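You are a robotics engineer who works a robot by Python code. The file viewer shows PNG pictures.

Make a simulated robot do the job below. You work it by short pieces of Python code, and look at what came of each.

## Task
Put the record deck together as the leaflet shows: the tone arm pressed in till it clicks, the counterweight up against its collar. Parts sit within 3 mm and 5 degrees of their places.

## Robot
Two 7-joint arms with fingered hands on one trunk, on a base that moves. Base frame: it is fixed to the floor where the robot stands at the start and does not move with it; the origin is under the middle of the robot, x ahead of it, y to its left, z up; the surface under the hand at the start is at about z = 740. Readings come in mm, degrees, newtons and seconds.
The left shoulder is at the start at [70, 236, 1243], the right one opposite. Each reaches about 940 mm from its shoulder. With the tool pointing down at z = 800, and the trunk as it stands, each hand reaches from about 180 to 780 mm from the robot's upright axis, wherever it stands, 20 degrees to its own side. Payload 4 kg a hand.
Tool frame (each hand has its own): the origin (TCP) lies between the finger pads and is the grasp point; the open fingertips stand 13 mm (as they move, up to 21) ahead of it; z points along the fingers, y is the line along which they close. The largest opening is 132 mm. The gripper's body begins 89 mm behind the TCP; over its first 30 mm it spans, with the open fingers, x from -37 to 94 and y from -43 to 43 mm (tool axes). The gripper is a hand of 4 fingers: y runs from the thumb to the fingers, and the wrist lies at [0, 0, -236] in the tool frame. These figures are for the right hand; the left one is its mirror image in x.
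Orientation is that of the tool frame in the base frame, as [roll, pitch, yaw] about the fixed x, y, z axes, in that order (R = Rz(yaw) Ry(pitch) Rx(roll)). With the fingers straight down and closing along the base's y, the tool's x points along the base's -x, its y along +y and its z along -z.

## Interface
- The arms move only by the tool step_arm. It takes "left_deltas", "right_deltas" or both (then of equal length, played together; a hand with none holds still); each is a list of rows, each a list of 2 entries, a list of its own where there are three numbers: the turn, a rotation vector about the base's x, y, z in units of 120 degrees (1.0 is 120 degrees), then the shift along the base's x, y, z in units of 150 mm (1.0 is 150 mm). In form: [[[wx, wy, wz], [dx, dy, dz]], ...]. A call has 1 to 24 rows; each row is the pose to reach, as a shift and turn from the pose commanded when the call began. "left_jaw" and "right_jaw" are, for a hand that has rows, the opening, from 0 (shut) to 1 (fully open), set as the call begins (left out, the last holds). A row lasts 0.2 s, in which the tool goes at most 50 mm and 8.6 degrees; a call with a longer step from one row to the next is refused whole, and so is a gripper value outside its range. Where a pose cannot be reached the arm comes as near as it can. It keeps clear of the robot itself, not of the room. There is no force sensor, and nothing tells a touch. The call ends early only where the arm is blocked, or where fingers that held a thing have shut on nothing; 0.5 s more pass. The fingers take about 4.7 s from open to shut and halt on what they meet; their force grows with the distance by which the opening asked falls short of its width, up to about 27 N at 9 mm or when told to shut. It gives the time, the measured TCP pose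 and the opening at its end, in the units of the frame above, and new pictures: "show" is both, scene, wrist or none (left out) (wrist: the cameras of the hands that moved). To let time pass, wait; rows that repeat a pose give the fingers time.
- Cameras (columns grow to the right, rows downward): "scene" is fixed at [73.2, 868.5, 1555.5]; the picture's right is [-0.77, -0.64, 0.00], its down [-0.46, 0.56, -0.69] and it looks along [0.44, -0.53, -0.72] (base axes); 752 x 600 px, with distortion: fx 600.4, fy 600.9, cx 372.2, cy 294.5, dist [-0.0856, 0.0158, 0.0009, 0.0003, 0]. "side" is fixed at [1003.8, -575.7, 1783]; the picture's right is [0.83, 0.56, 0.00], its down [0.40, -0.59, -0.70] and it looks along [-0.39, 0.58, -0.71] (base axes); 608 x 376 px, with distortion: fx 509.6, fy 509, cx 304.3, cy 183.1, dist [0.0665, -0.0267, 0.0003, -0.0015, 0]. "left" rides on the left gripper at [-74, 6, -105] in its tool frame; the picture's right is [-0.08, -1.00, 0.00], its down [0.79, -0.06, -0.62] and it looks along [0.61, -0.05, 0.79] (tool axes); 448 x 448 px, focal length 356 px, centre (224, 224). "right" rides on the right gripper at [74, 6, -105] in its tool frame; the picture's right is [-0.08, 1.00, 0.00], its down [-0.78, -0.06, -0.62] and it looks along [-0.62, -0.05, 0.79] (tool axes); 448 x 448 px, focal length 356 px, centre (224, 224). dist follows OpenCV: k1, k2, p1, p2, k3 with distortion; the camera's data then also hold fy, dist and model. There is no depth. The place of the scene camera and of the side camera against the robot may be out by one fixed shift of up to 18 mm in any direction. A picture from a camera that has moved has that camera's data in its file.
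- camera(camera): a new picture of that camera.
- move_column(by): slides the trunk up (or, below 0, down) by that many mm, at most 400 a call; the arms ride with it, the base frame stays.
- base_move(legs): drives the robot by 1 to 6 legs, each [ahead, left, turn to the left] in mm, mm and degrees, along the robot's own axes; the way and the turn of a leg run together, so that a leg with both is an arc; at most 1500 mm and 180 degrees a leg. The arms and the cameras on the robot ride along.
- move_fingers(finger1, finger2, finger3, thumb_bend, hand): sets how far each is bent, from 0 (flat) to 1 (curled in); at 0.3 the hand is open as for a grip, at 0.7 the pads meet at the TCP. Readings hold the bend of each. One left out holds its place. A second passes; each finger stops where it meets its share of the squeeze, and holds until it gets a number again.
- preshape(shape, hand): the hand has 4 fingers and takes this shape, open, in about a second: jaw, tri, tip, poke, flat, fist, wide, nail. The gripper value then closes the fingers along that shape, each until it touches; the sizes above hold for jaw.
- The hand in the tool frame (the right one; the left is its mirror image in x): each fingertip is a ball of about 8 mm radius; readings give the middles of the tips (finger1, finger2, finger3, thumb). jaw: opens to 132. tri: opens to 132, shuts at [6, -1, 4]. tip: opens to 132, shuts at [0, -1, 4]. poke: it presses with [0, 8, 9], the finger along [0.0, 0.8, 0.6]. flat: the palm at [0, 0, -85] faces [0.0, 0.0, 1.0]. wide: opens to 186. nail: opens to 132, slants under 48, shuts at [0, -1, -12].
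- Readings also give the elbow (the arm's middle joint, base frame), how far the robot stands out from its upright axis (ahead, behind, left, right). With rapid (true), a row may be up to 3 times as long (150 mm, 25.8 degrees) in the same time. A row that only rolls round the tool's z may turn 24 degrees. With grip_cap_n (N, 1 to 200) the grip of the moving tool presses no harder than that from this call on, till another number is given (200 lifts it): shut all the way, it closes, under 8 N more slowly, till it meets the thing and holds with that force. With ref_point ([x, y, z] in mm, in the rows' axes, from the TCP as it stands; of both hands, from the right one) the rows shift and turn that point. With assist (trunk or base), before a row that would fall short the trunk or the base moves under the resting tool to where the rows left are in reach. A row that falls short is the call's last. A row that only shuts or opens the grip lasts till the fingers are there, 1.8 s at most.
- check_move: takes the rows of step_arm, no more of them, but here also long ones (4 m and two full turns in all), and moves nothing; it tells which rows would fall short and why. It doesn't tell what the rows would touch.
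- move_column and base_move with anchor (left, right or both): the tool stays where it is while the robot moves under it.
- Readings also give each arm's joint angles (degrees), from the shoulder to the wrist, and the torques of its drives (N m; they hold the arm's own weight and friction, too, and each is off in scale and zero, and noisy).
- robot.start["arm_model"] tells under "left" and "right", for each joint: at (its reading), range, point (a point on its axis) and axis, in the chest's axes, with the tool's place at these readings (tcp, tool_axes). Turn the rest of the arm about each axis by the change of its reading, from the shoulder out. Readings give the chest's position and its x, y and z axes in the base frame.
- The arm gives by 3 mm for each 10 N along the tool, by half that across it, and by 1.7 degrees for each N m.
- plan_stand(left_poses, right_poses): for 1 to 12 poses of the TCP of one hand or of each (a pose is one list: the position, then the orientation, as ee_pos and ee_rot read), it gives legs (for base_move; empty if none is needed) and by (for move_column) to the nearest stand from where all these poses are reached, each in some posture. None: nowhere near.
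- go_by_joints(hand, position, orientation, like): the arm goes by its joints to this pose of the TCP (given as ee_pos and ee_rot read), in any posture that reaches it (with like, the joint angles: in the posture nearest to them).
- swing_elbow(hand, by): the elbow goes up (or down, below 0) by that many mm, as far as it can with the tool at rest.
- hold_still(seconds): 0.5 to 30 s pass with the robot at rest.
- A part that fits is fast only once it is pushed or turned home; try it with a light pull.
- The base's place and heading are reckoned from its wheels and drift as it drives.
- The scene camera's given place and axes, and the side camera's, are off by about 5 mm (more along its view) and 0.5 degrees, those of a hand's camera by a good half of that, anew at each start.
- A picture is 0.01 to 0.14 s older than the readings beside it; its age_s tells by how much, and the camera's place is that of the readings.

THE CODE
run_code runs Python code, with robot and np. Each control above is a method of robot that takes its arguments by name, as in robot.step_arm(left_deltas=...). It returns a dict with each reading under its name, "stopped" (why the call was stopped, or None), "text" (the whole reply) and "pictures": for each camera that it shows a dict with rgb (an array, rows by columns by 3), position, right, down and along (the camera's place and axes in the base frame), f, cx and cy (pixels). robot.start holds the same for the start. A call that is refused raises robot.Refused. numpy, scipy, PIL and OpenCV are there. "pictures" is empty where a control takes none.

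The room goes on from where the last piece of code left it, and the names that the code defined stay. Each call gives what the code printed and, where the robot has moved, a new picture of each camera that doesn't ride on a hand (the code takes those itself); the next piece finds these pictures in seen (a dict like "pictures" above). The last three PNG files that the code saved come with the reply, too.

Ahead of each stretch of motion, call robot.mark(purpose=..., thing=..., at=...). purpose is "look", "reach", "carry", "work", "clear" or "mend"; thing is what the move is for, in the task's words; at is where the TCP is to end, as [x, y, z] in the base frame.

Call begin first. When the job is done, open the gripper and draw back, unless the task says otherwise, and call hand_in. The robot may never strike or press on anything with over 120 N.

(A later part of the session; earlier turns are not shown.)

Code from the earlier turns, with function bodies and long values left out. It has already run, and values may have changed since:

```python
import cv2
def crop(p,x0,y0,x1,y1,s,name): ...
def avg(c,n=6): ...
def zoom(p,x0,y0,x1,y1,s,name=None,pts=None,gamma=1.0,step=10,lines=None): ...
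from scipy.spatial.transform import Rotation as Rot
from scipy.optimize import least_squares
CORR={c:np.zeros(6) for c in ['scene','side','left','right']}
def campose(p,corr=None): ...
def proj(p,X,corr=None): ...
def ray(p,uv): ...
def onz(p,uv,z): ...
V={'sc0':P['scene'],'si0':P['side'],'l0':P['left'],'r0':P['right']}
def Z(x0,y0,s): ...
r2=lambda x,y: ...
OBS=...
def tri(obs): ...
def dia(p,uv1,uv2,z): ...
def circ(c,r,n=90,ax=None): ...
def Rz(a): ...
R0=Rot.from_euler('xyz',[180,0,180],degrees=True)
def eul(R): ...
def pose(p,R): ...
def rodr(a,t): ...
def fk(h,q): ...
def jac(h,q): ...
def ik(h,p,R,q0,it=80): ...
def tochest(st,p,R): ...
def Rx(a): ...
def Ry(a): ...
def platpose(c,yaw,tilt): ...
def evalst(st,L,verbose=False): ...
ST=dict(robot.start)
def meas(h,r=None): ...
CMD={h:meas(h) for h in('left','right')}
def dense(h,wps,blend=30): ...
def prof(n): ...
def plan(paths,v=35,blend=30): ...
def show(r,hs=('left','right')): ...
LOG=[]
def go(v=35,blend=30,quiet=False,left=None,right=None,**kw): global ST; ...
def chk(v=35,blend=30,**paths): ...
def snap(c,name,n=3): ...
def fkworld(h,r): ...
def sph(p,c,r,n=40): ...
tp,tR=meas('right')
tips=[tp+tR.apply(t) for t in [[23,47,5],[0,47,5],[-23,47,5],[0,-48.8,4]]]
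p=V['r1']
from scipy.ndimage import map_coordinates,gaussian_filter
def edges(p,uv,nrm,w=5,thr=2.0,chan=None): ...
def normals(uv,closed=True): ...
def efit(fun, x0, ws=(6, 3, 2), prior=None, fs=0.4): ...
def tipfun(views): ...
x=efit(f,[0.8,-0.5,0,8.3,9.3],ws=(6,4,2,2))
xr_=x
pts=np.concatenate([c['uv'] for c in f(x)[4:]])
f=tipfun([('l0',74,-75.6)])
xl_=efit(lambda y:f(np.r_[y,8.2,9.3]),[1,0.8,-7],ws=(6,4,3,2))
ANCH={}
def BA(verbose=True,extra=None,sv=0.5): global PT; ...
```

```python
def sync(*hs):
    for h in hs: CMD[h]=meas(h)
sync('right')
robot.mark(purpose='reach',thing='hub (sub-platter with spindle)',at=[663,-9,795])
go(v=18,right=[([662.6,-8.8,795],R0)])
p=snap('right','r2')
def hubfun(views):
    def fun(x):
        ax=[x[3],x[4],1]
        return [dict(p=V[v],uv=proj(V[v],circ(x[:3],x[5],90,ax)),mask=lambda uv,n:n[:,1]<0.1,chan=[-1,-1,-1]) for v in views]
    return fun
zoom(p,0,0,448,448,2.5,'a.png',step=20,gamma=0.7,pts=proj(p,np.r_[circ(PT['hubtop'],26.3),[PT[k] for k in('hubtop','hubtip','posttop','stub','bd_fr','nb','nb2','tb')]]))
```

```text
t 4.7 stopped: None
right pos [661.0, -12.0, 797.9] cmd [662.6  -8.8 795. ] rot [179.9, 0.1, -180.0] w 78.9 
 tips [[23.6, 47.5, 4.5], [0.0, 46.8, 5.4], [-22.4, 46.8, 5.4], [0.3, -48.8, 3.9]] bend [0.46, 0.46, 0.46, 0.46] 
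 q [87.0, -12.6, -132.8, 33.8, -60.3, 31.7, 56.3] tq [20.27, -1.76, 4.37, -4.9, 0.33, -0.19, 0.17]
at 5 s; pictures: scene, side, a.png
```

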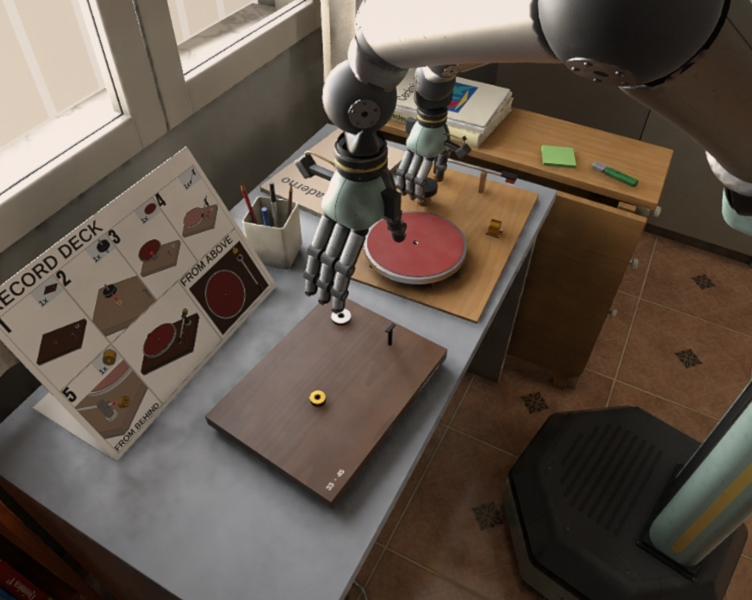

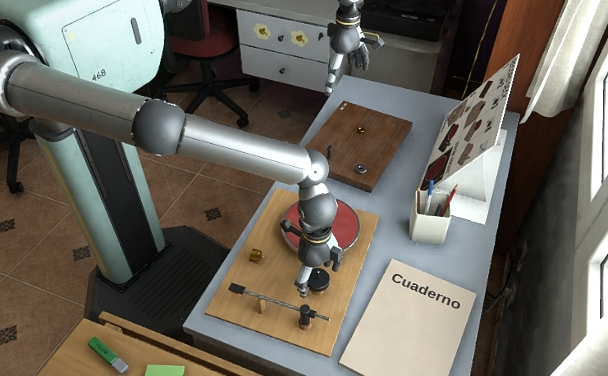

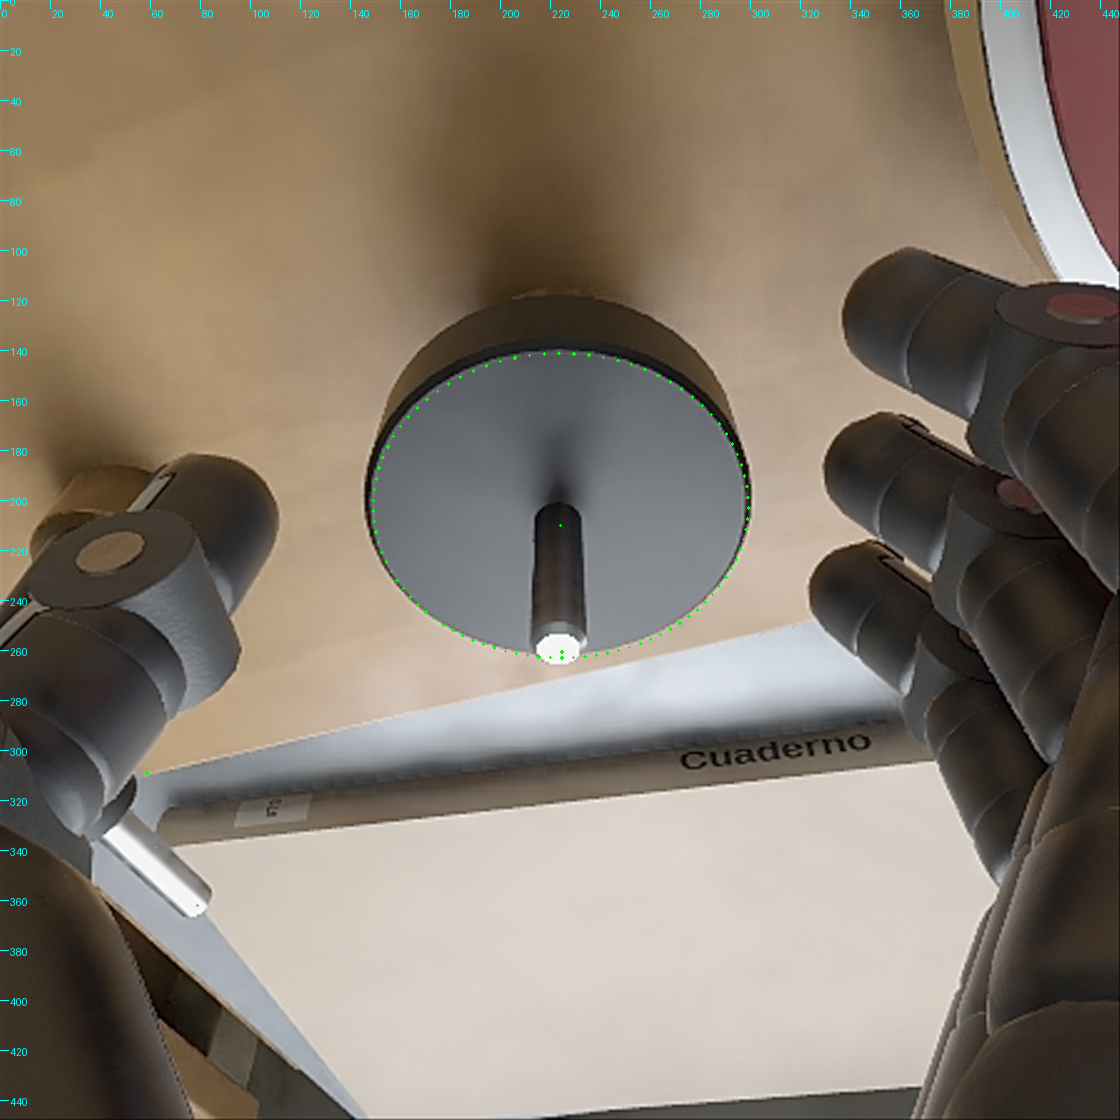

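```python
p_,R_=fkworld('right',ST); print(p_,np.round(eul(R_),2),ST['right_ee_pos'])
print(V['r2']['position'],robot.camera(camera='right')['pictures']['right']['position'])
print(robot.check_move(right_deltas=[[[0,0,0],[0,0,0]]])['text'])
print(ST['text'])
```

```text
[657.56 -12.28 801.13] [ 179.83    0.34 -179.99] [661.0, -12.0, 797.9]
[585.7  -5.7 904.2] [585.7  -5.7 904.2]
every row is in reach
right fingertips at the last pose, as now bent (base frame): [[637.0, 37.0, 793.0], [660.0, 37.0, 793.0], [683.0, 37.0, 793.0], [660.0, -59.0, 794.0]]
clock: 4.7
left_ee_pos: [456.0, 432.3, 1014.2]
left_ee_rot: [-179.9, -0.1, -179.9]
left_grip_width: 131.7
left_shape: jaw
left_bend: [0.3, 0.3, 0.3, 0.3]
left_fingertips: [[-22.7, 73.5, 5.3], [0.2, 74.0, 4.7], [22.7, 74.3, 5.1], [0.4, -76.1, 3.4]]
left_joint angles: [-23.5, 129.2, 11.6, 112.5, -59.8, 26.1, -138.0]
left_joint torques: [11.4, 10.7, 6.12, -3.78, 0.06, -0.12, -0.09]
left_elbow: [186.8, 501.5, 1435.4]
right_ee_pos: [661.0, -12.0, 797.9]
right_ee_rot: [179.9, 0.1, -180.0]
right_grip_width: 78.9
right_shape: jaw
right_bend: [0.46, 0.46, 0.46, 0.46]
right_fingertips: [[23.6, 47.5, 4.5], [0.0, 46.8, 5.4], [-22.4, 46.8, 5.4], [0.3, -48.8, 3.9]]
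right_joint angles: [87.0, -12.6, -132.8, 33.8, -60.3, 31.7, 56.3]
right_joint torques: [20.27, -1.76, 4.37, -4.9, 0.33, -0.19, 0.17]
right_elbow: [398.6, -138.6, 1204.1]
right joints allow a turn about the tool's z of: [130.0, -240.0]
trunk travel left (down, up): [-723.0, 217.0]
robot x, y, heading: [-2.8, -1.0, 0.0]
stands out: [714.0, 288.0, 586.0, 302.0]
chest position: [4.8, 1.3, 1242.6]
chest axes: [[1.0, 0.0, -0.0038], [0.0, 1.0, -0.0015], [0.0038, 0.0015, 1.0]]
at 5 s; pictures: scene, side
```

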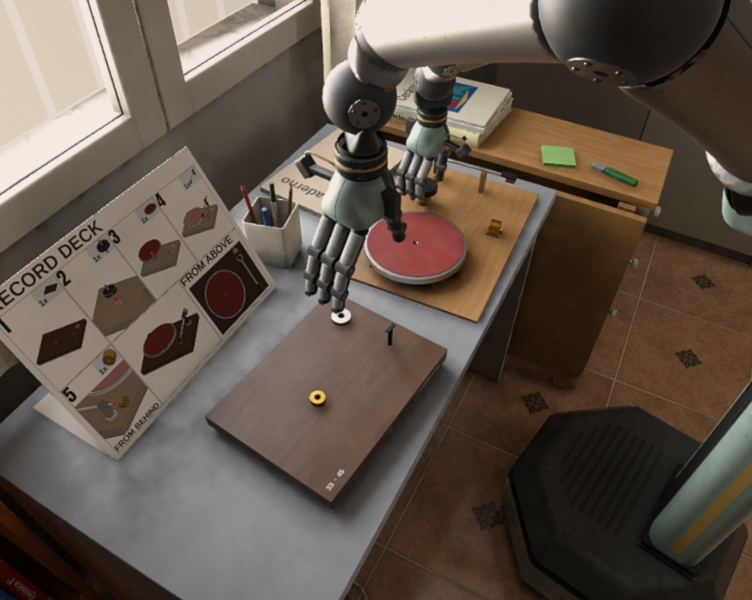

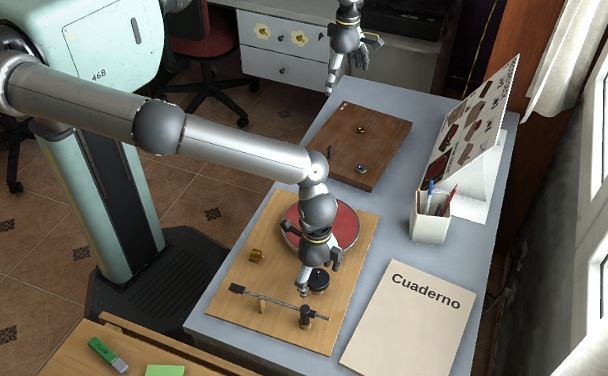

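```python
TCT={}
def calT():
    for c in('left','right'):
        a=[];Rs=[]
        for k,p in V.items():
            if p['cam']==c and k!='r1b':
                R,t=campose(p,np.zeros(6)); tp,tR=p.get('raw',p['tcp']); p['raw']=(tp,tR); a.append((tp-t)@R); Rs.append(Rot.from_matrix(R).inv()*tR)
        TCT[c]=(np.mean(a,0),Rot.concatenate(Rs).mean()); print(c,np.array(a))
calT()
def ctcp(p):
    R,t=campose(p,np.zeros(6)); a,Rr=TCT[p['cam']]; return t+R@a,Rot.from_matrix(R)*Rr
for k,p in V.items():
    if 'tcp' in p: p['tcp']=ctcp(p)
def snap(c,name,n=3):
    p=avg(c,n);p['cam']=c
    if c in('left','right'): p['raw']=meas(c); p['tcp']=ctcp(p); print(name,'tcp by camera',p['tcp'][0],np.round(eul(p['tcp'][1]),2))
    V[name]=p;return p
f=tipfun([('r0',74,-75.6),('r1',47.2,-48.9),('r2',47.2,-48.9)])
xr_=efit(f,xr_,ws=(4,2,2));print(xr_)
R,t=campose(V['r1'],np.r_[xr_[:3],CORR['right'][3:]]); ANCH['right']=('r1',(V['r1']['tcp'][0]-t)@R)
OBS['hubtip']['r2']=(559/2.5,648/2.5);OBS['stub']['r2']=(199/2.5,906/2.5);OBS['hubtop']['r2']=(558/2.5,521/2.5)
BA(False); print(PT['hubtop'],PT['hubtip'],CORR['right'],V['r2']['tcp'][0])
CMD['right']=(V['r2']['tcp'][0],R0)
tgt=PT['hubtop']+[-0.2,0.4,-2.5]
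go(v=3,right=[(tgt,R0)],right_jaw=0)
p=snap('right','r3')
zoom(p,0,0,448,448,2.5,'a.png',step=20,gamma=0.7,pts=proj(p,np.r_[circ(PT['hubtop'],26.3),[PT[k] for k in('hubtop','hubtip','posttop','stub','bd_fr','nb','nb2','tb')]]))
```

```text
left [[  0.85  -6.73 127.78]]
right [[ -0.13  -7.56 129.71]
 [  1.01  -7.08 130.05]
 [ -0.49  -6.46 130.26]]
efit n 318 median abs 0.43
[ 1.6  -1.11  5.11  7.93  8.72]
[663.   -10.25 797.13] [664.01 -10.22 821.79] [ 1.59 -0.95  4.63 -0.31 -0.1   0.  ] [660.44 -11.33 797.74]
t 5.5 stopped: None
right pos [662.0, -10.6, 795.4] cmd [662.8  -9.9 794.6] rot [-180.0, 0.0, -180.0] w 66.4 
 tips [[23.1, 38.8, 4.5], [-0.3, 38.4, 4.2], [-23.2, 38.9, 4.7], [0.2, -44.4, 3.4]] bend [0.51, 0.51, 0.51, 0.49] 
 q [85.9, -14.0, -134.7, 31.0, -59.8, 33.6, 56.0] tq [20.61, -0.81, 4.76, -4.69, 0.42, -0.37, 0.08]
r3 tcp by camera [662.85  -9.19 793.27] [179.89   0.17 179.98]
at 6 s; pictures: scene, side, a.png
```

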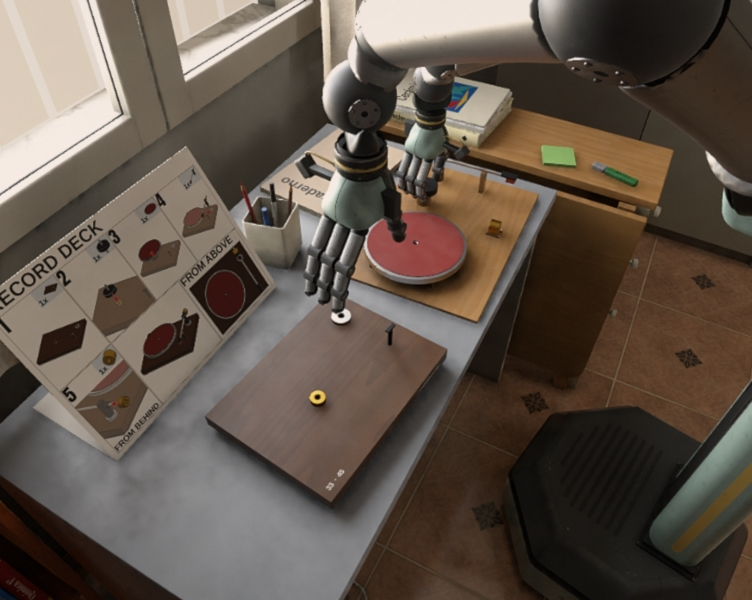

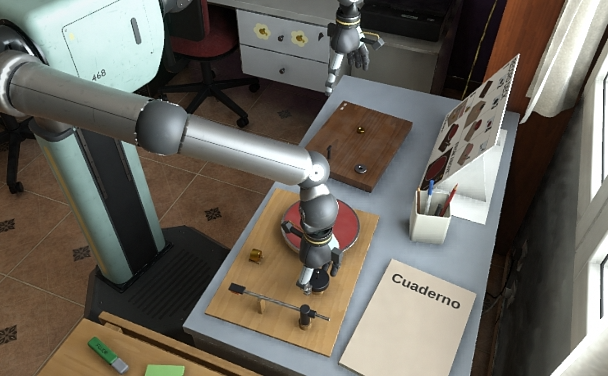

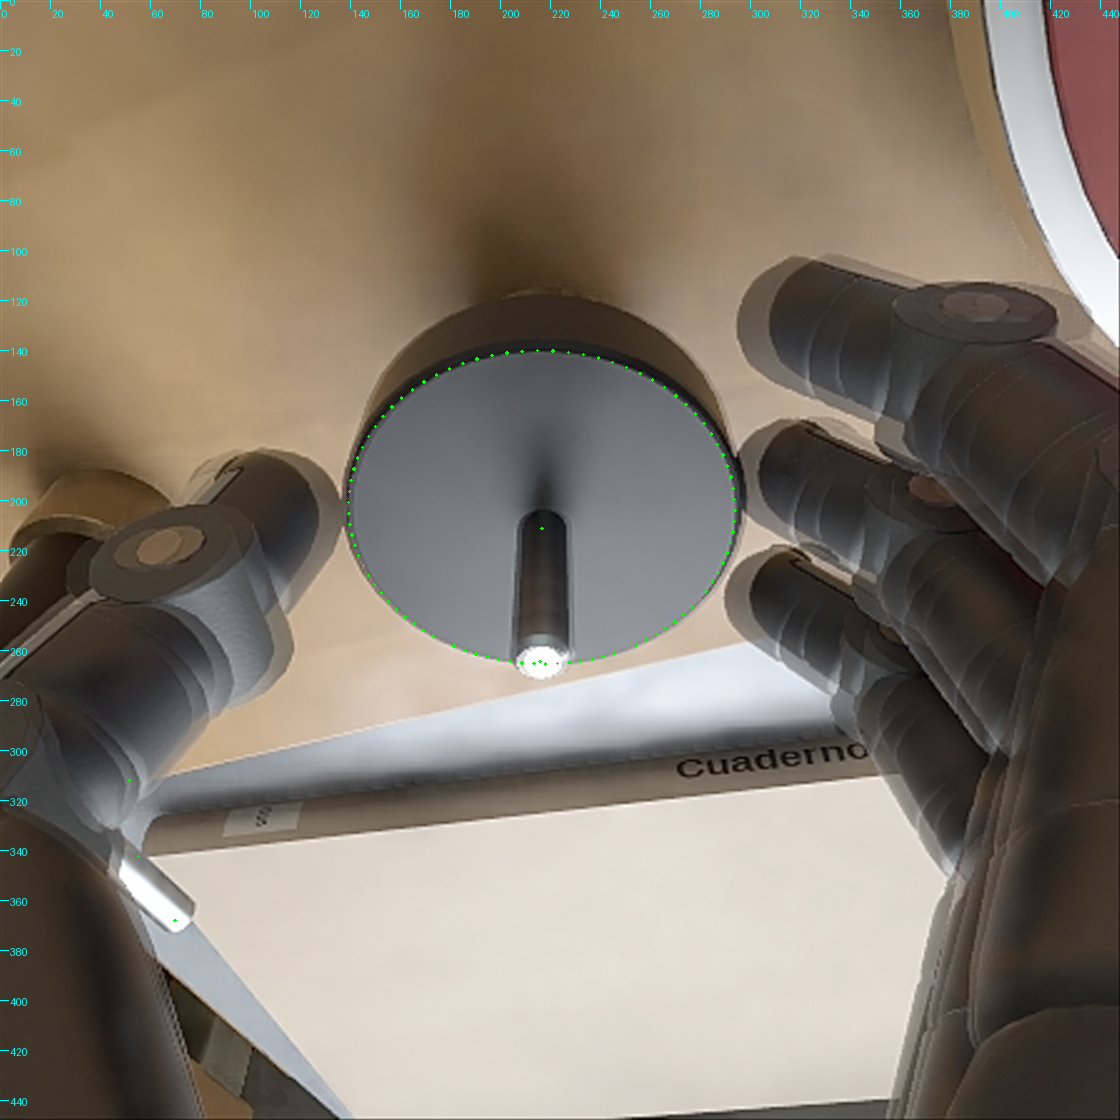

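```python
def wait(s,hs=('right',)):
    global ST
    r=robot.hold_still(seconds=s); ST={**ST,**r}; LOG.append(ST); show(ST,hs)
wait(0.5)
p=snap('right','r3')
zoom(p,60,80,380,320,4,'a.png',step=20,gamma=0.7,pts=proj(p,np.r_[circ(PT['hubtop'],26.3),[PT[k] for k in('hubtop','hubtip','posttop','stub','bd_fr','nb','nb2','tb')]]))
```

```text
t 6.5 stopped: None
right pos [662.1, -10.5, 795.5] cmd [662.8  -9.9 794.6] rot [179.9, 0.0, -180.0] w 48.5 
 tips [[23.4, 25.3, 4.5], [-0.6, 34.2, 4.9], [-22.6, 25.9, 5.4], [0.8, -37.9, 3.0]] bend [0.6, 0.54, 0.59, 0.52] 
 q [86.0, -13.9, -134.7, 31.0, -59.8, 33.5, 56.0] tq [20.22, -1.25, 4.16, -5.72, 0.26, -0.25, 0.06]
r3 tcp by camera [662.96  -9.26 793.37] [179.87   0.17 179.98]
at 6 s; pictures: scene, side, a.png
```

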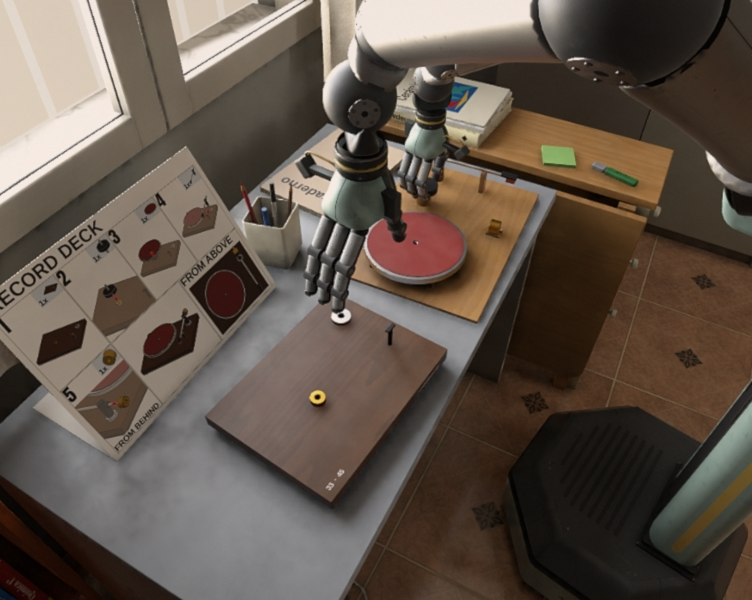

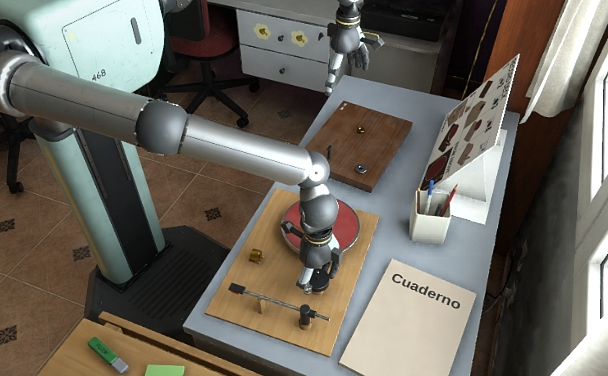

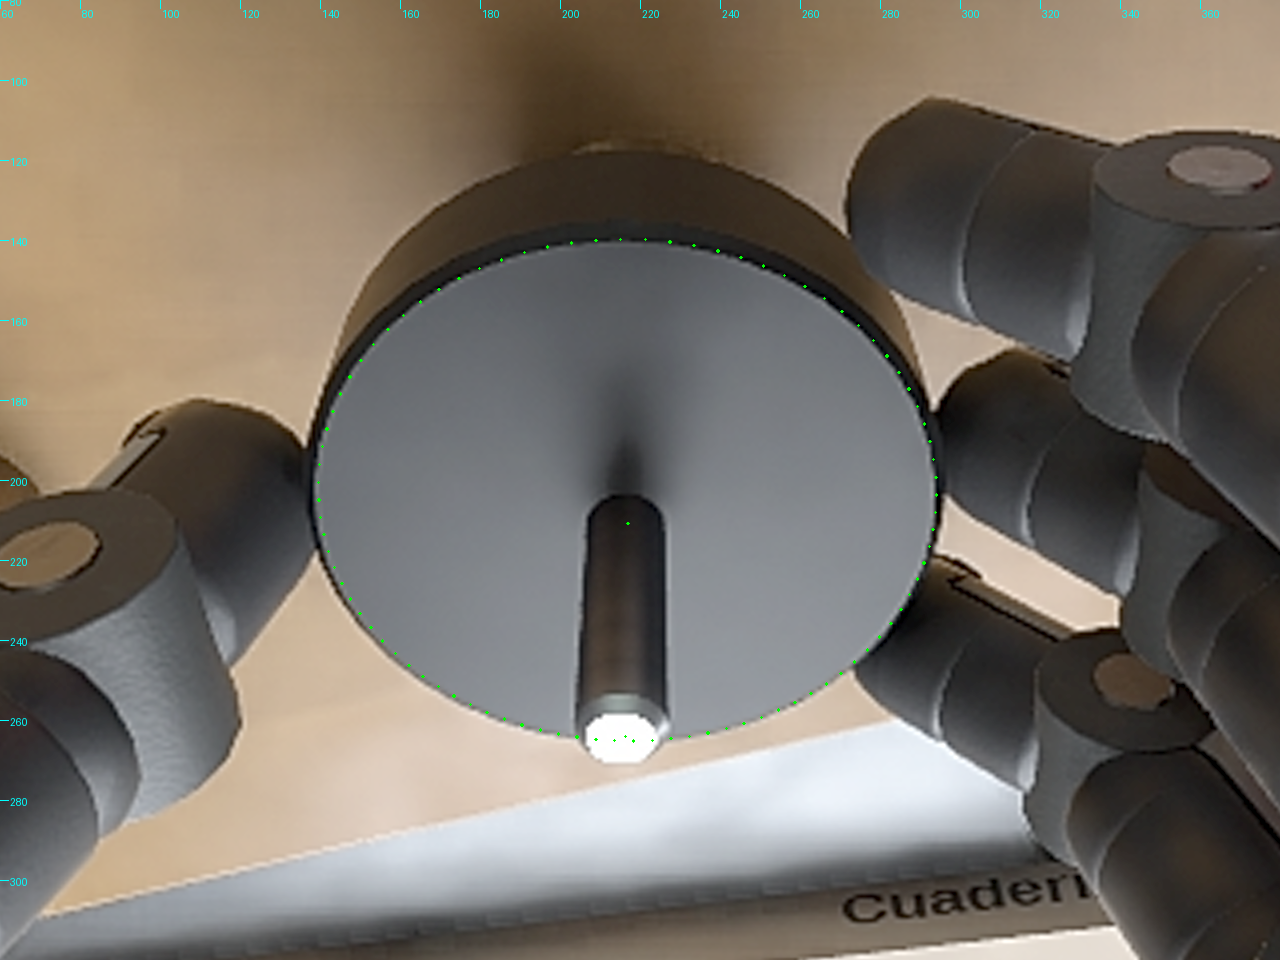

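```python
robot.mark(purpose='carry',thing='hub (sub-platter with spindle)',at=[476,520,797])
c=CMD['right'][0]
go(v=22,blend=20,right=[(c+[0.5,0,65],R0),([610,10,885],R0)],left=[([420,434,930],R0)])
p=snap('right','r4');s1=snap('scene','sc1');s2=snap('side','si1')
tp,tR=p['tcp']
zoom(p,0,0,448,448,2.5,'a.png',step=20,gamma=0.7)
for s,n in((s1,'b.png'),(s2,'c.png')):
    u,v=proj(s,tp)[0].round()
    zoom(s,u-35,v-25,u+35,v+35,14,n,gamma=0.7,pts=proj(s,[tp+[0,-1,-d] for d in (10,20,30,40,50)]))
```

```text
t 9.2 stopped: None
left pos [418.4, 432.5, 931.1] cmd [420. 434. 930.] rot [-179.9, -0.1, -179.9] w 131.7 
 tips [[-22.7, 73.5, 5.3], [0.2, 74.0, 4.7], [22.7, 74.3, 5.1], [0.4, -76.1, 3.4]] bend [0.3, 0.3, 0.3, 0.3] 
 q [-28.7, 123.1, 7.1, 118.7, -54.1, 13.5, -136.2] tq [11.27, 10.23, 5.99, -2.47, 0.02, -0.18, -0.06]
right pos [610.1, 12.2, 885.9] cmd [610.  10. 885.] rot [179.9, 0.0, -180.0] w 43.7 
 tips [[23.1, 19.3, 5.3], [-0.1, 31.7, 5.2], [-23.2, 24.6, 4.9], [0.4, -34.8, 2.4]] bend [0.63, 0.56, 0.6, 0.54] 
 q [98.5, -2.4, -117.0, 61.7, -69.1, 20.0, 65.9] tq [19.07, 0.66, 8.36, -3.26, 0.35, -0.16, 0.0]
r4 tcp by camera [608.63  11.38 884.99] [179.91   0.11 179.98]
at 9 s; pictures: scene, side, a.png, b.png, c.png
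```

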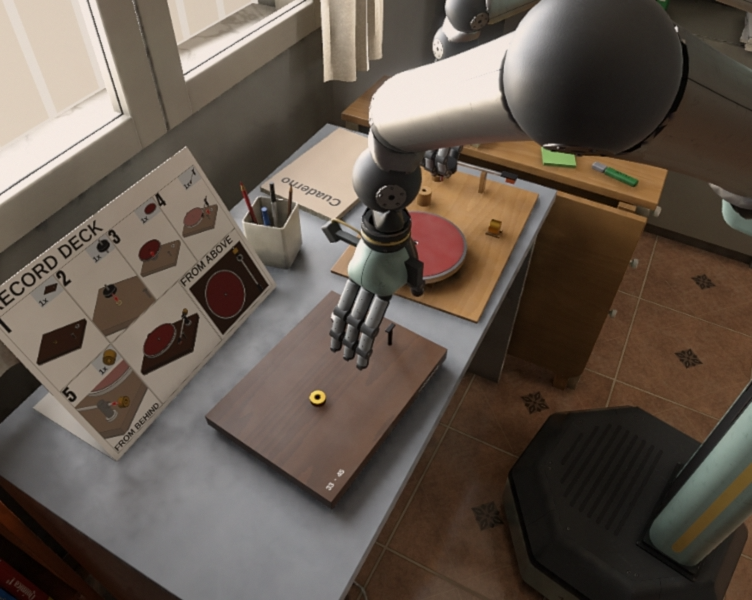

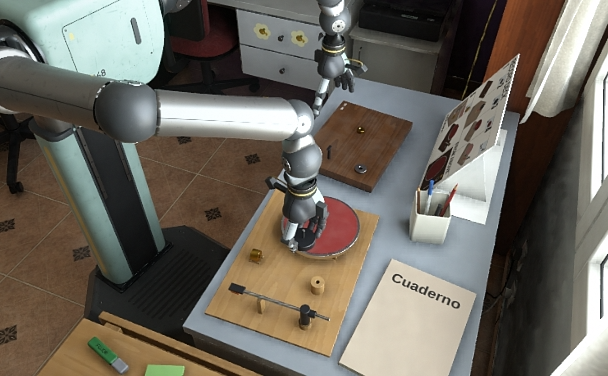

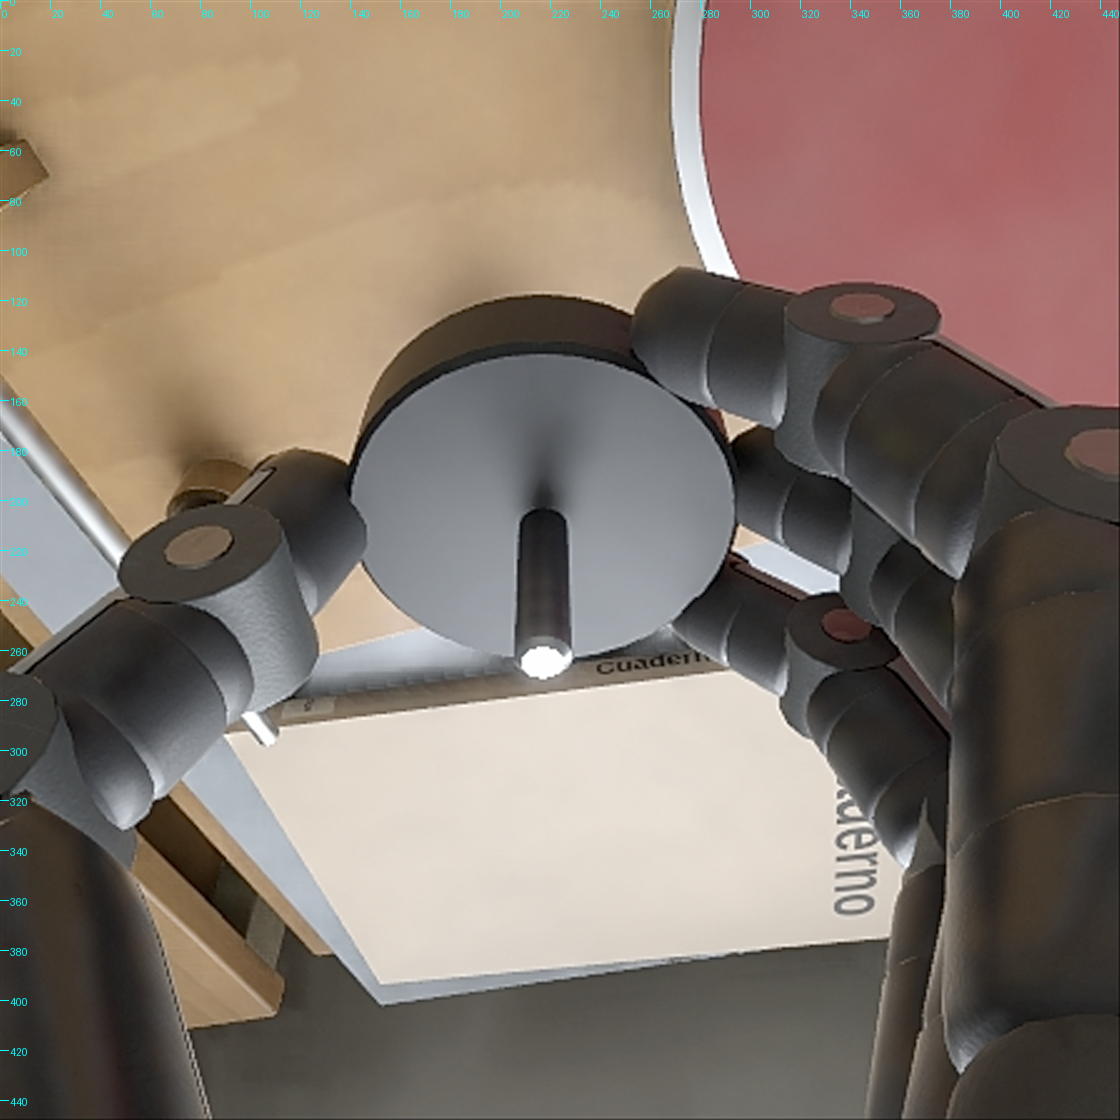

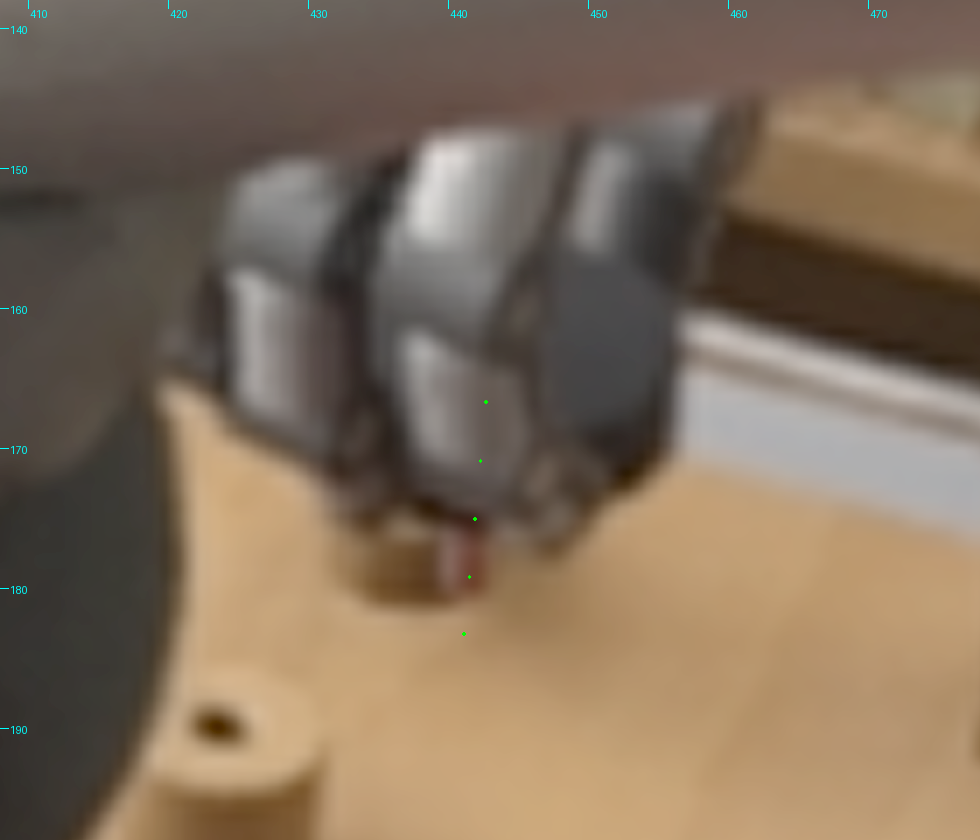

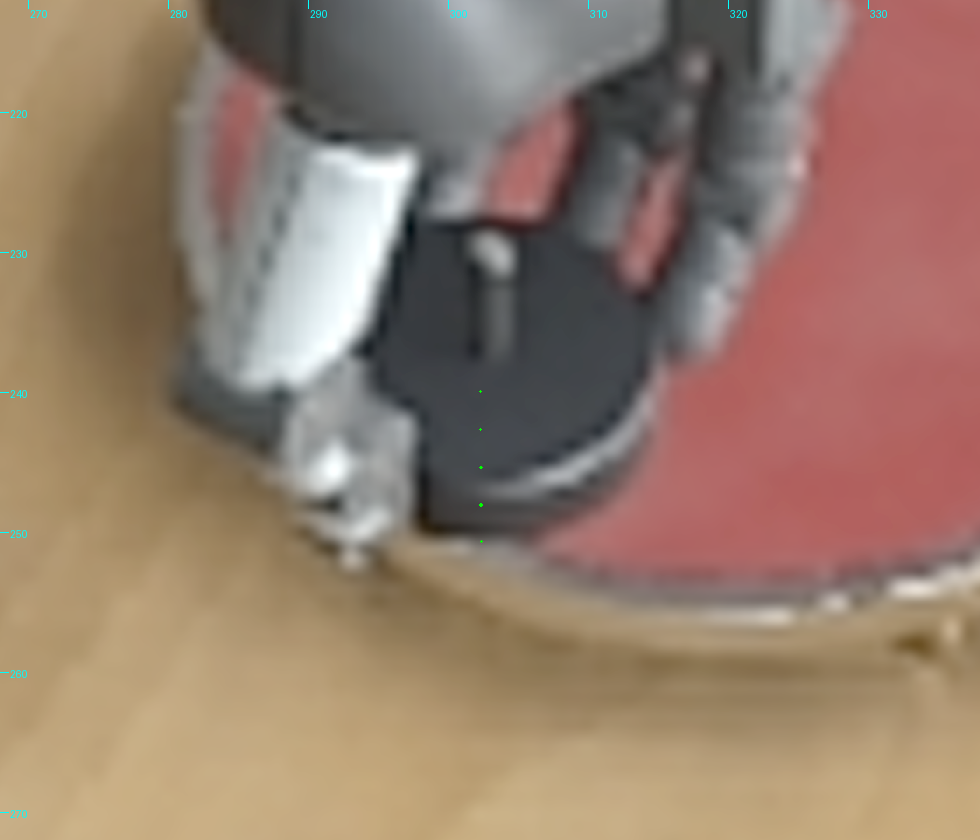

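```python
snap('left','l1')
robot.mark(purpose='carry',thing='hub (sub-platter with spindle)',at=[476,520,797])
r=robot.base_move(legs=[[94,272,13]]); ST={**ST,**r}; print(r['text'])
p=snap('right','r5');q=snap('left','l2');s2=snap('side','si2')
zoom(p,0,0,448,448,2.5,'a.png',step=20,gamma=0.7)
zoom(q,0,0,448,448,2,'b.png',step=20,gamma=0.7)
```

```text
l1 tcp by camera [420.88 430.86 930.53] [-179.89   -0.12 -179.8 ]
clock: 11.7
left_ee_pos: [374.3, 795.9, 929.2]
left_ee_rot: [-179.8, -0.2, -167.0]
left_grip_width: 131.7
left_shape: jaw
left_bend: [0.3, 0.3, 0.3, 0.3]
left_fingertips: [[-22.7, 73.5, 5.3], [0.2, 74.0, 4.7], [22.7, 74.3, 5.1], [0.4, -76.1, 3.4]]
left_joint angles: [-28.6, 123.0, 7.0, 118.7, -54.1, 13.6, -136.3]
left_joint torques: [11.35, 11.63, 6.88, -2.01, 0.04, -0.15, -0.02]
left_elbow: [129.0, 833.1, 1397.7]
right_ee_pos: [653.9, 430.3, 884.9]
right_ee_rot: [180.0, 0.0, -166.9]
right_grip_width: 43.7
right_shape: jaw
right_bend: [0.63, 0.56, 0.6, 0.54]
right_fingertips: [[23.1, 19.3, 5.3], [-0.1, 31.7, 5.2], [-23.2, 24.6, 4.9], [0.4, -34.8, 2.4]]
right_joint angles: [98.4, -2.6, -117.1, 61.5, -69.1, 20.0, 65.9]
right_joint torques: [20.56, 0.66, 8.03, -3.6, 0.35, -0.32, 0.01]
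right_elbow: [508.0, 189.3, 1278.0]
trunk travel left (down, up): [-722.0, 218.0]
robot x, y, heading: [64.6, 281.0, 12.8]
stands out: [660.0, 288.0, 613.0, 297.0]
chest position: [66.6, 283.7, 1242.9]
chest axes: [[0.9745, 0.2242, -0.004], [-0.2242, 0.9745, -0.0029], [0.0032, 0.0037, 1.0]]
r5 tcp by camera [653.3  428.32 883.56] [ 180.      0.16 -167.04]
l2 tcp by camera [373.63 795.95 930.15] [-179.72   -0.2  -166.78]
at 12 s; pictures: scene, side, a.png, b.png
```

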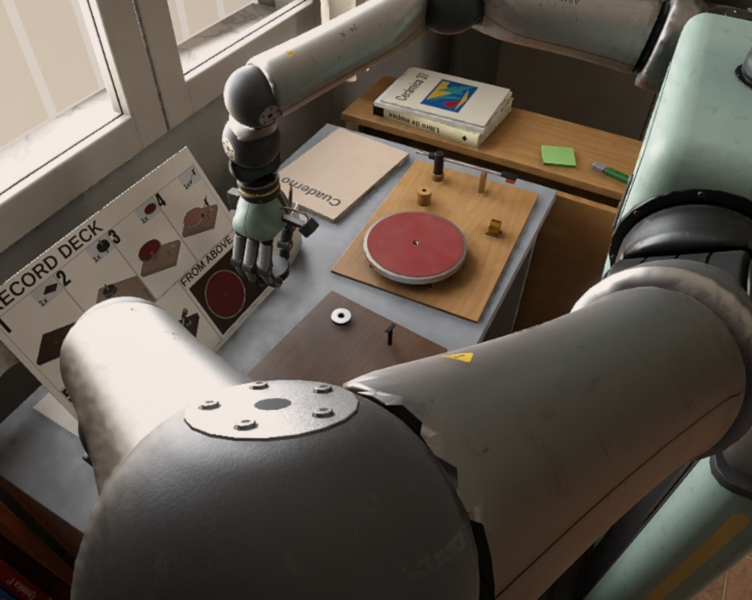

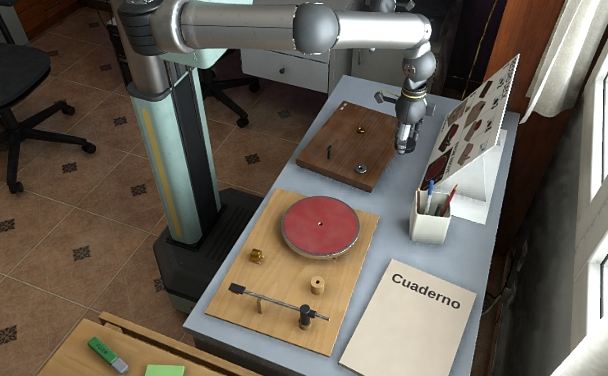

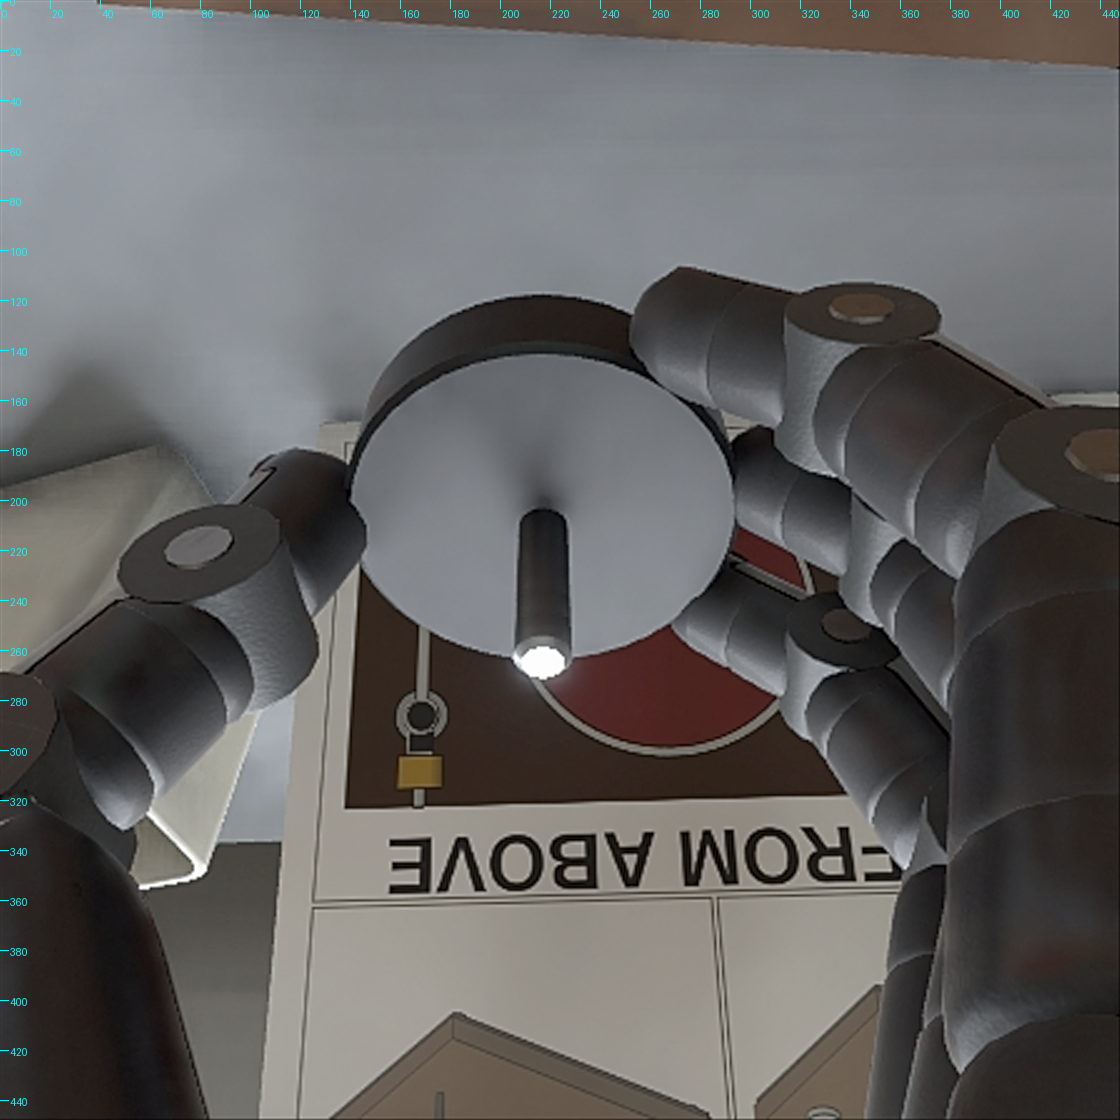

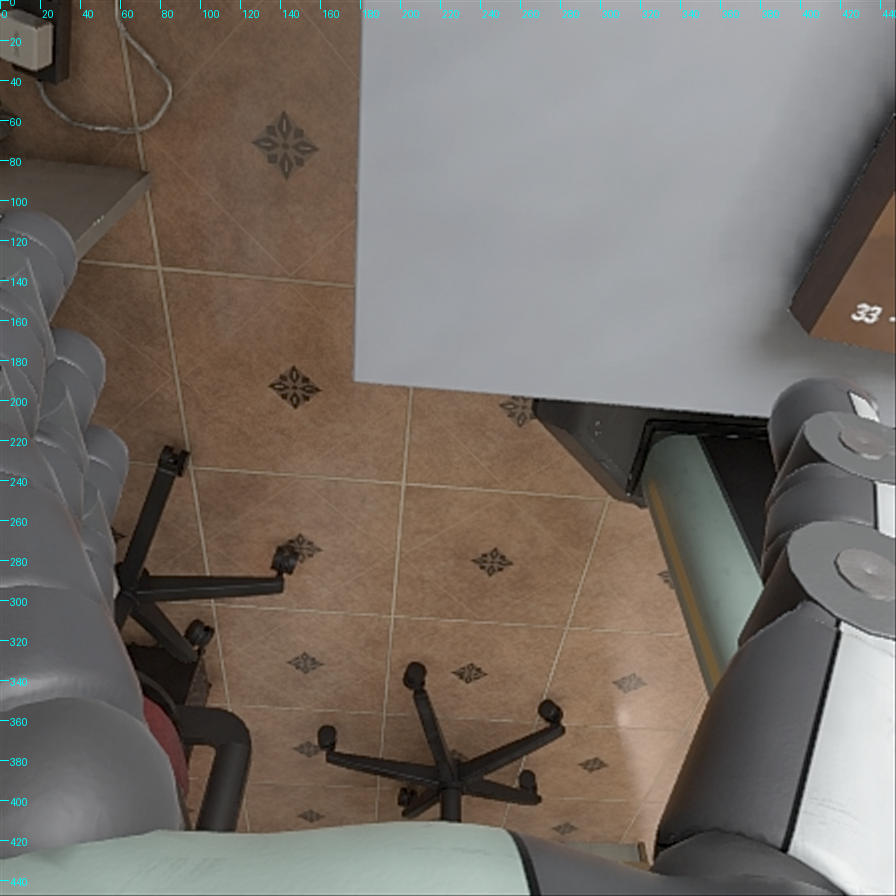

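```python
CMD['right']=(V['r5']['tcp'][0],Rz(13)*R0);CMD['left']=V['l2']['tcp']
RH=Rz(13)*R0
chk(right=[([505,525,860],RH),([476,520,830],RH),([476,520,792],RH)])
robot.mark(purpose='carry',thing='hub (sub-platter with spindle)',at=[476,520,797])
go(v=30,right=[([506,524,858],RH)])
p=snap('right','r6');snap('side','si3')
zoom(p,0,0,448,448,2.5,'a.png',step=20,gamma=0.7,pts=proj(p,np.r_[circ(PT['bear'],12.3),[PT['bear']]]))
```

```text
every row is in reach
right fingertips at the last pose, as now bent (base frame): [[450.0, 534.0, 788.0], [469.0, 551.0, 788.0], [493.0, 549.0, 788.0], [484.0, 486.0, 790.0]]
t 13.8 stopped: None
right pos [507.5, 523.7, 861.2] cmd [506. 524. 858.] rot [180.0, 0.1, -167.0] w 43.7 
 tips [[23.1, 19.3, 5.3], [-0.1, 31.7, 5.2], [-23.2, 24.6, 4.9], [0.4, -34.8, 2.4]] bend [0.63, 0.56, 0.6, 0.54] 
 q [94.7, -13.9, -110.4, 70.8, -70.8, 10.9, 85.9] tq [16.14, 0.67, 8.74, -1.92, 0.33, -0.2, 0.03]
r6 tcp by camera [507.28 524.08 860.04] [-179.97    0.13 -167.09]
at 14 s; pictures: scene, side, a.png
```

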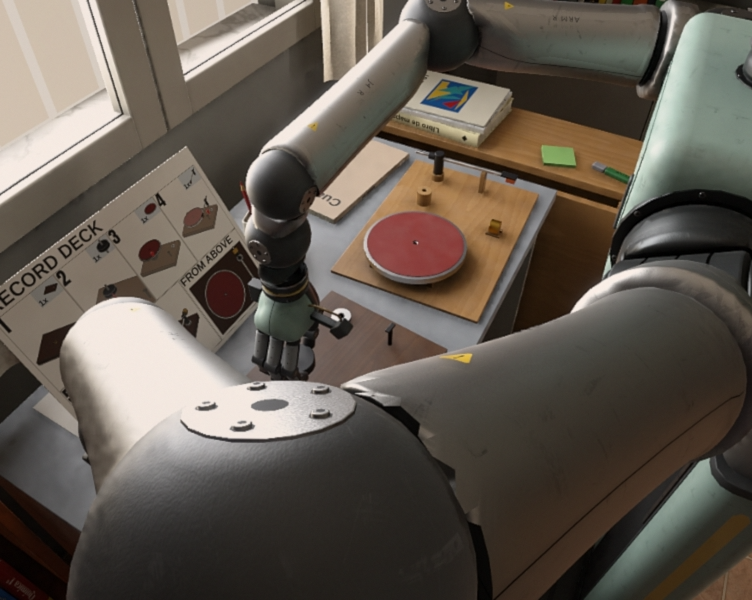

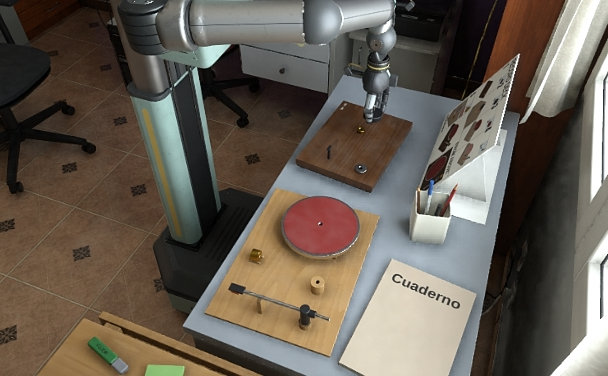

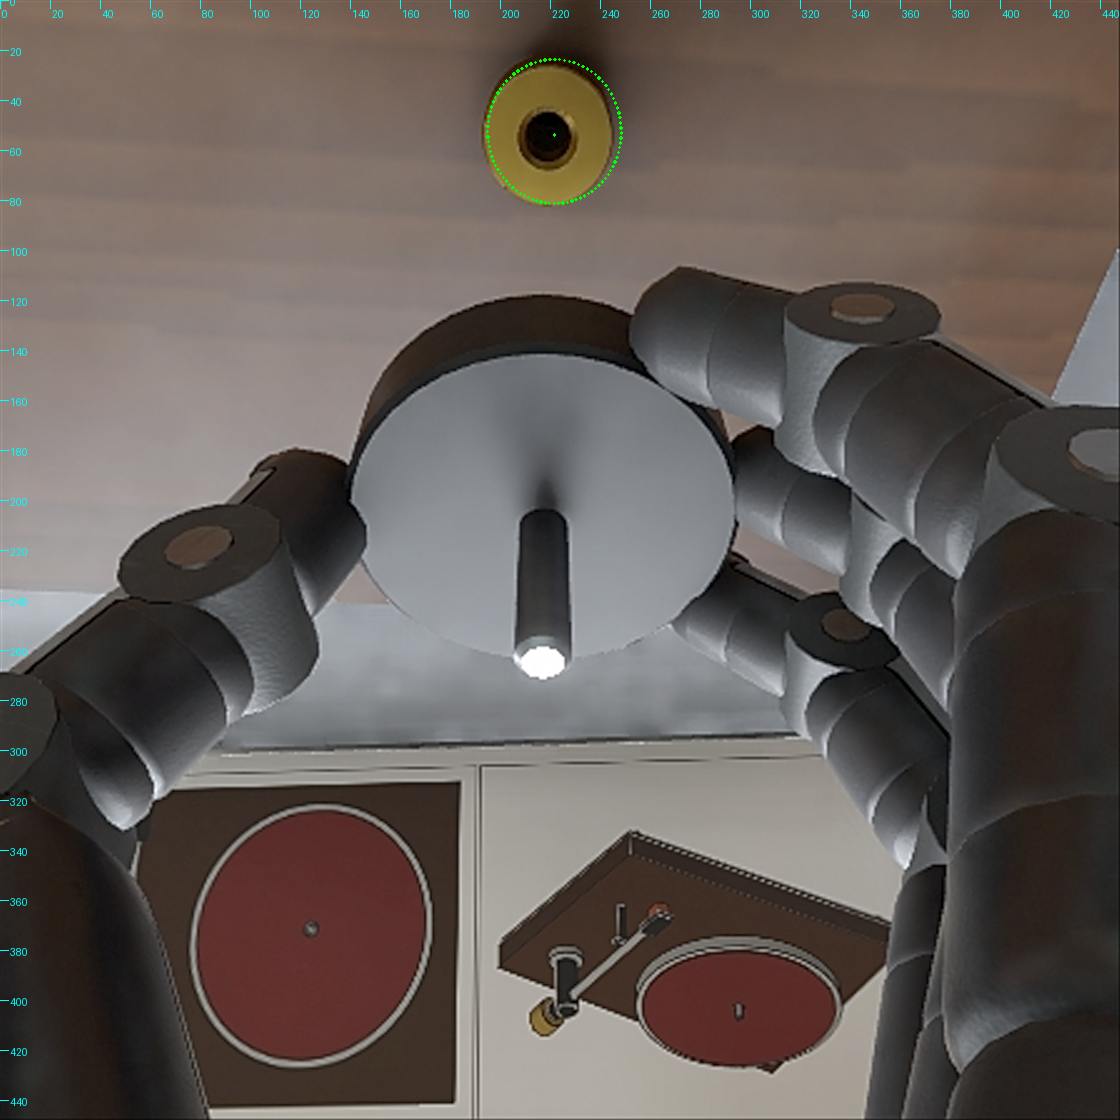

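```python
def tipcen(p,uv,r=14):
    a=p['rgb'].min(2).astype(float); u,v=int(uv[0]),int(uv[1]); w=a[v-r:v+r,u-r:u+r]; m=w>w.max()-22
    m=cv2.morphologyEx(m.astype(np.uint8),cv2.MORPH_OPEN,np.ones((5,5)))
    yy,xx=np.nonzero(m); return np.array([xx.mean()+u-r,yy.mean()+v-r])
def axv(a,b): v=np.array([a,b,1.]); return v/np.linalg.norm(v)
t1=tipcen(V['r1'],(224,172),10);t2=tipcen(V['r2'],(223,259));print(t1,t2)
def fun(x): return [dict(p=V[v],uv=proj(V[v],circ(x[:3],x[5],120,axv(x[3],x[4]))),chan=[-1,-1,-1]) for v in('r1','r2')]
pr=lambda x:np.r_[(proj(V['r1'],x[:3]+x[6]*axv(x[3],x[4]))[0]-t1),(proj(V['r2'],x[:3]+x[6]*axv(x[3],x[4]))[0]-t2)].repeat(5)
xh=efit(fun,np.r_[PT['hubtop'],0,0,26.3,24.6],ws=(3,2,2),prior=pr);print(xh.tolist())
def hubpose(v,x0=None):
    p=V[v];tp,tR=p['tcp'];t=tipcen(p,(217,265))
    fun=lambda x:[dict(p=p,uv=proj(p,circ(x[:3],xh[5],160,axv(x[3],x[4]))),chan=[-1,-1,-1])]
    x=efit(fun,np.r_[tp+tR.apply([0,-1,-3.7]),0,0],ws=(4,2,2),prior=lambda x:(proj(p,x[:3]+xh[6]*axv(x[3],x[4]))[0]-t).repeat(8))
    return tR.inv().apply(x[:3]-tp),tR.inv().apply(axv(x[3],x[4]))
for v in('r4','r5'):
    hc,ha=hubpose(v);print(hc,np.degrees(ha[:2]))
p=V['r6']
fb=lambda x:[dict(p=p,uv=proj(p,circ([x[0],x[1],785],x[2],60)),chan=[-1,-1,1]),dict(p=p,uv=proj(p,circ([x[0],x[1],785],x[3],40)),chan=[1,1,0])]
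xb=efit(fb,np.r_[onz(p,(219,55.5),785)[:2],11.8,5.3],ws=(2,2));print(xb,PT['bear'])
zoom(p,180,10,260,100,10,'a.png',gamma=0.7,pts=np.concatenate([c['uv'] for c in fb(xb)]))
tp,tR=p['tcp'];C=tp+tR.apply(hc);A=tR.apply(ha)
zoom(p,120,100,320,290,5,'b.png',gamma=0.7,pts=proj(p,np.r_[circ(C,xh[5],90,A),circ(C-A*13,27.5,90,A),circ(C,3.25,20,A),circ(C+A*xh[6],2.5,20,A)]))
s=V['si3'];u,v=proj(s,tp)[0].round()
zoom(s,u-30,v-20,u+25,v+30,18,'c.png',gamma=0.7,pts=proj(s,np.r_[circ(C,xh[5],40,A),[C+A*xh[6],C-A*44]]))
```

```text
[224.37 172.6 ] [223.48 259.47]
efit n 248 median abs 0.27
[664.6509117773758, -10.380836687582812, 794.1345213703204, 0.02341297936682614, -0.0022042127525623437, 27.057969906884086, 26.352745802182348]
efit n 160 median abs 0.22
[-2.76 -1.21 -0.05] [-1.58  0.51]
efit n 168 median abs 0.22
[-2.73 -1.25 -0.17] [-1.51  0.69]
efit n 100 median abs 0.23
[476.73 518.53  11.79   5.52] [475.96 519.78 784.98]
at 14 s; pictures: a.png, b.png, c.png
```

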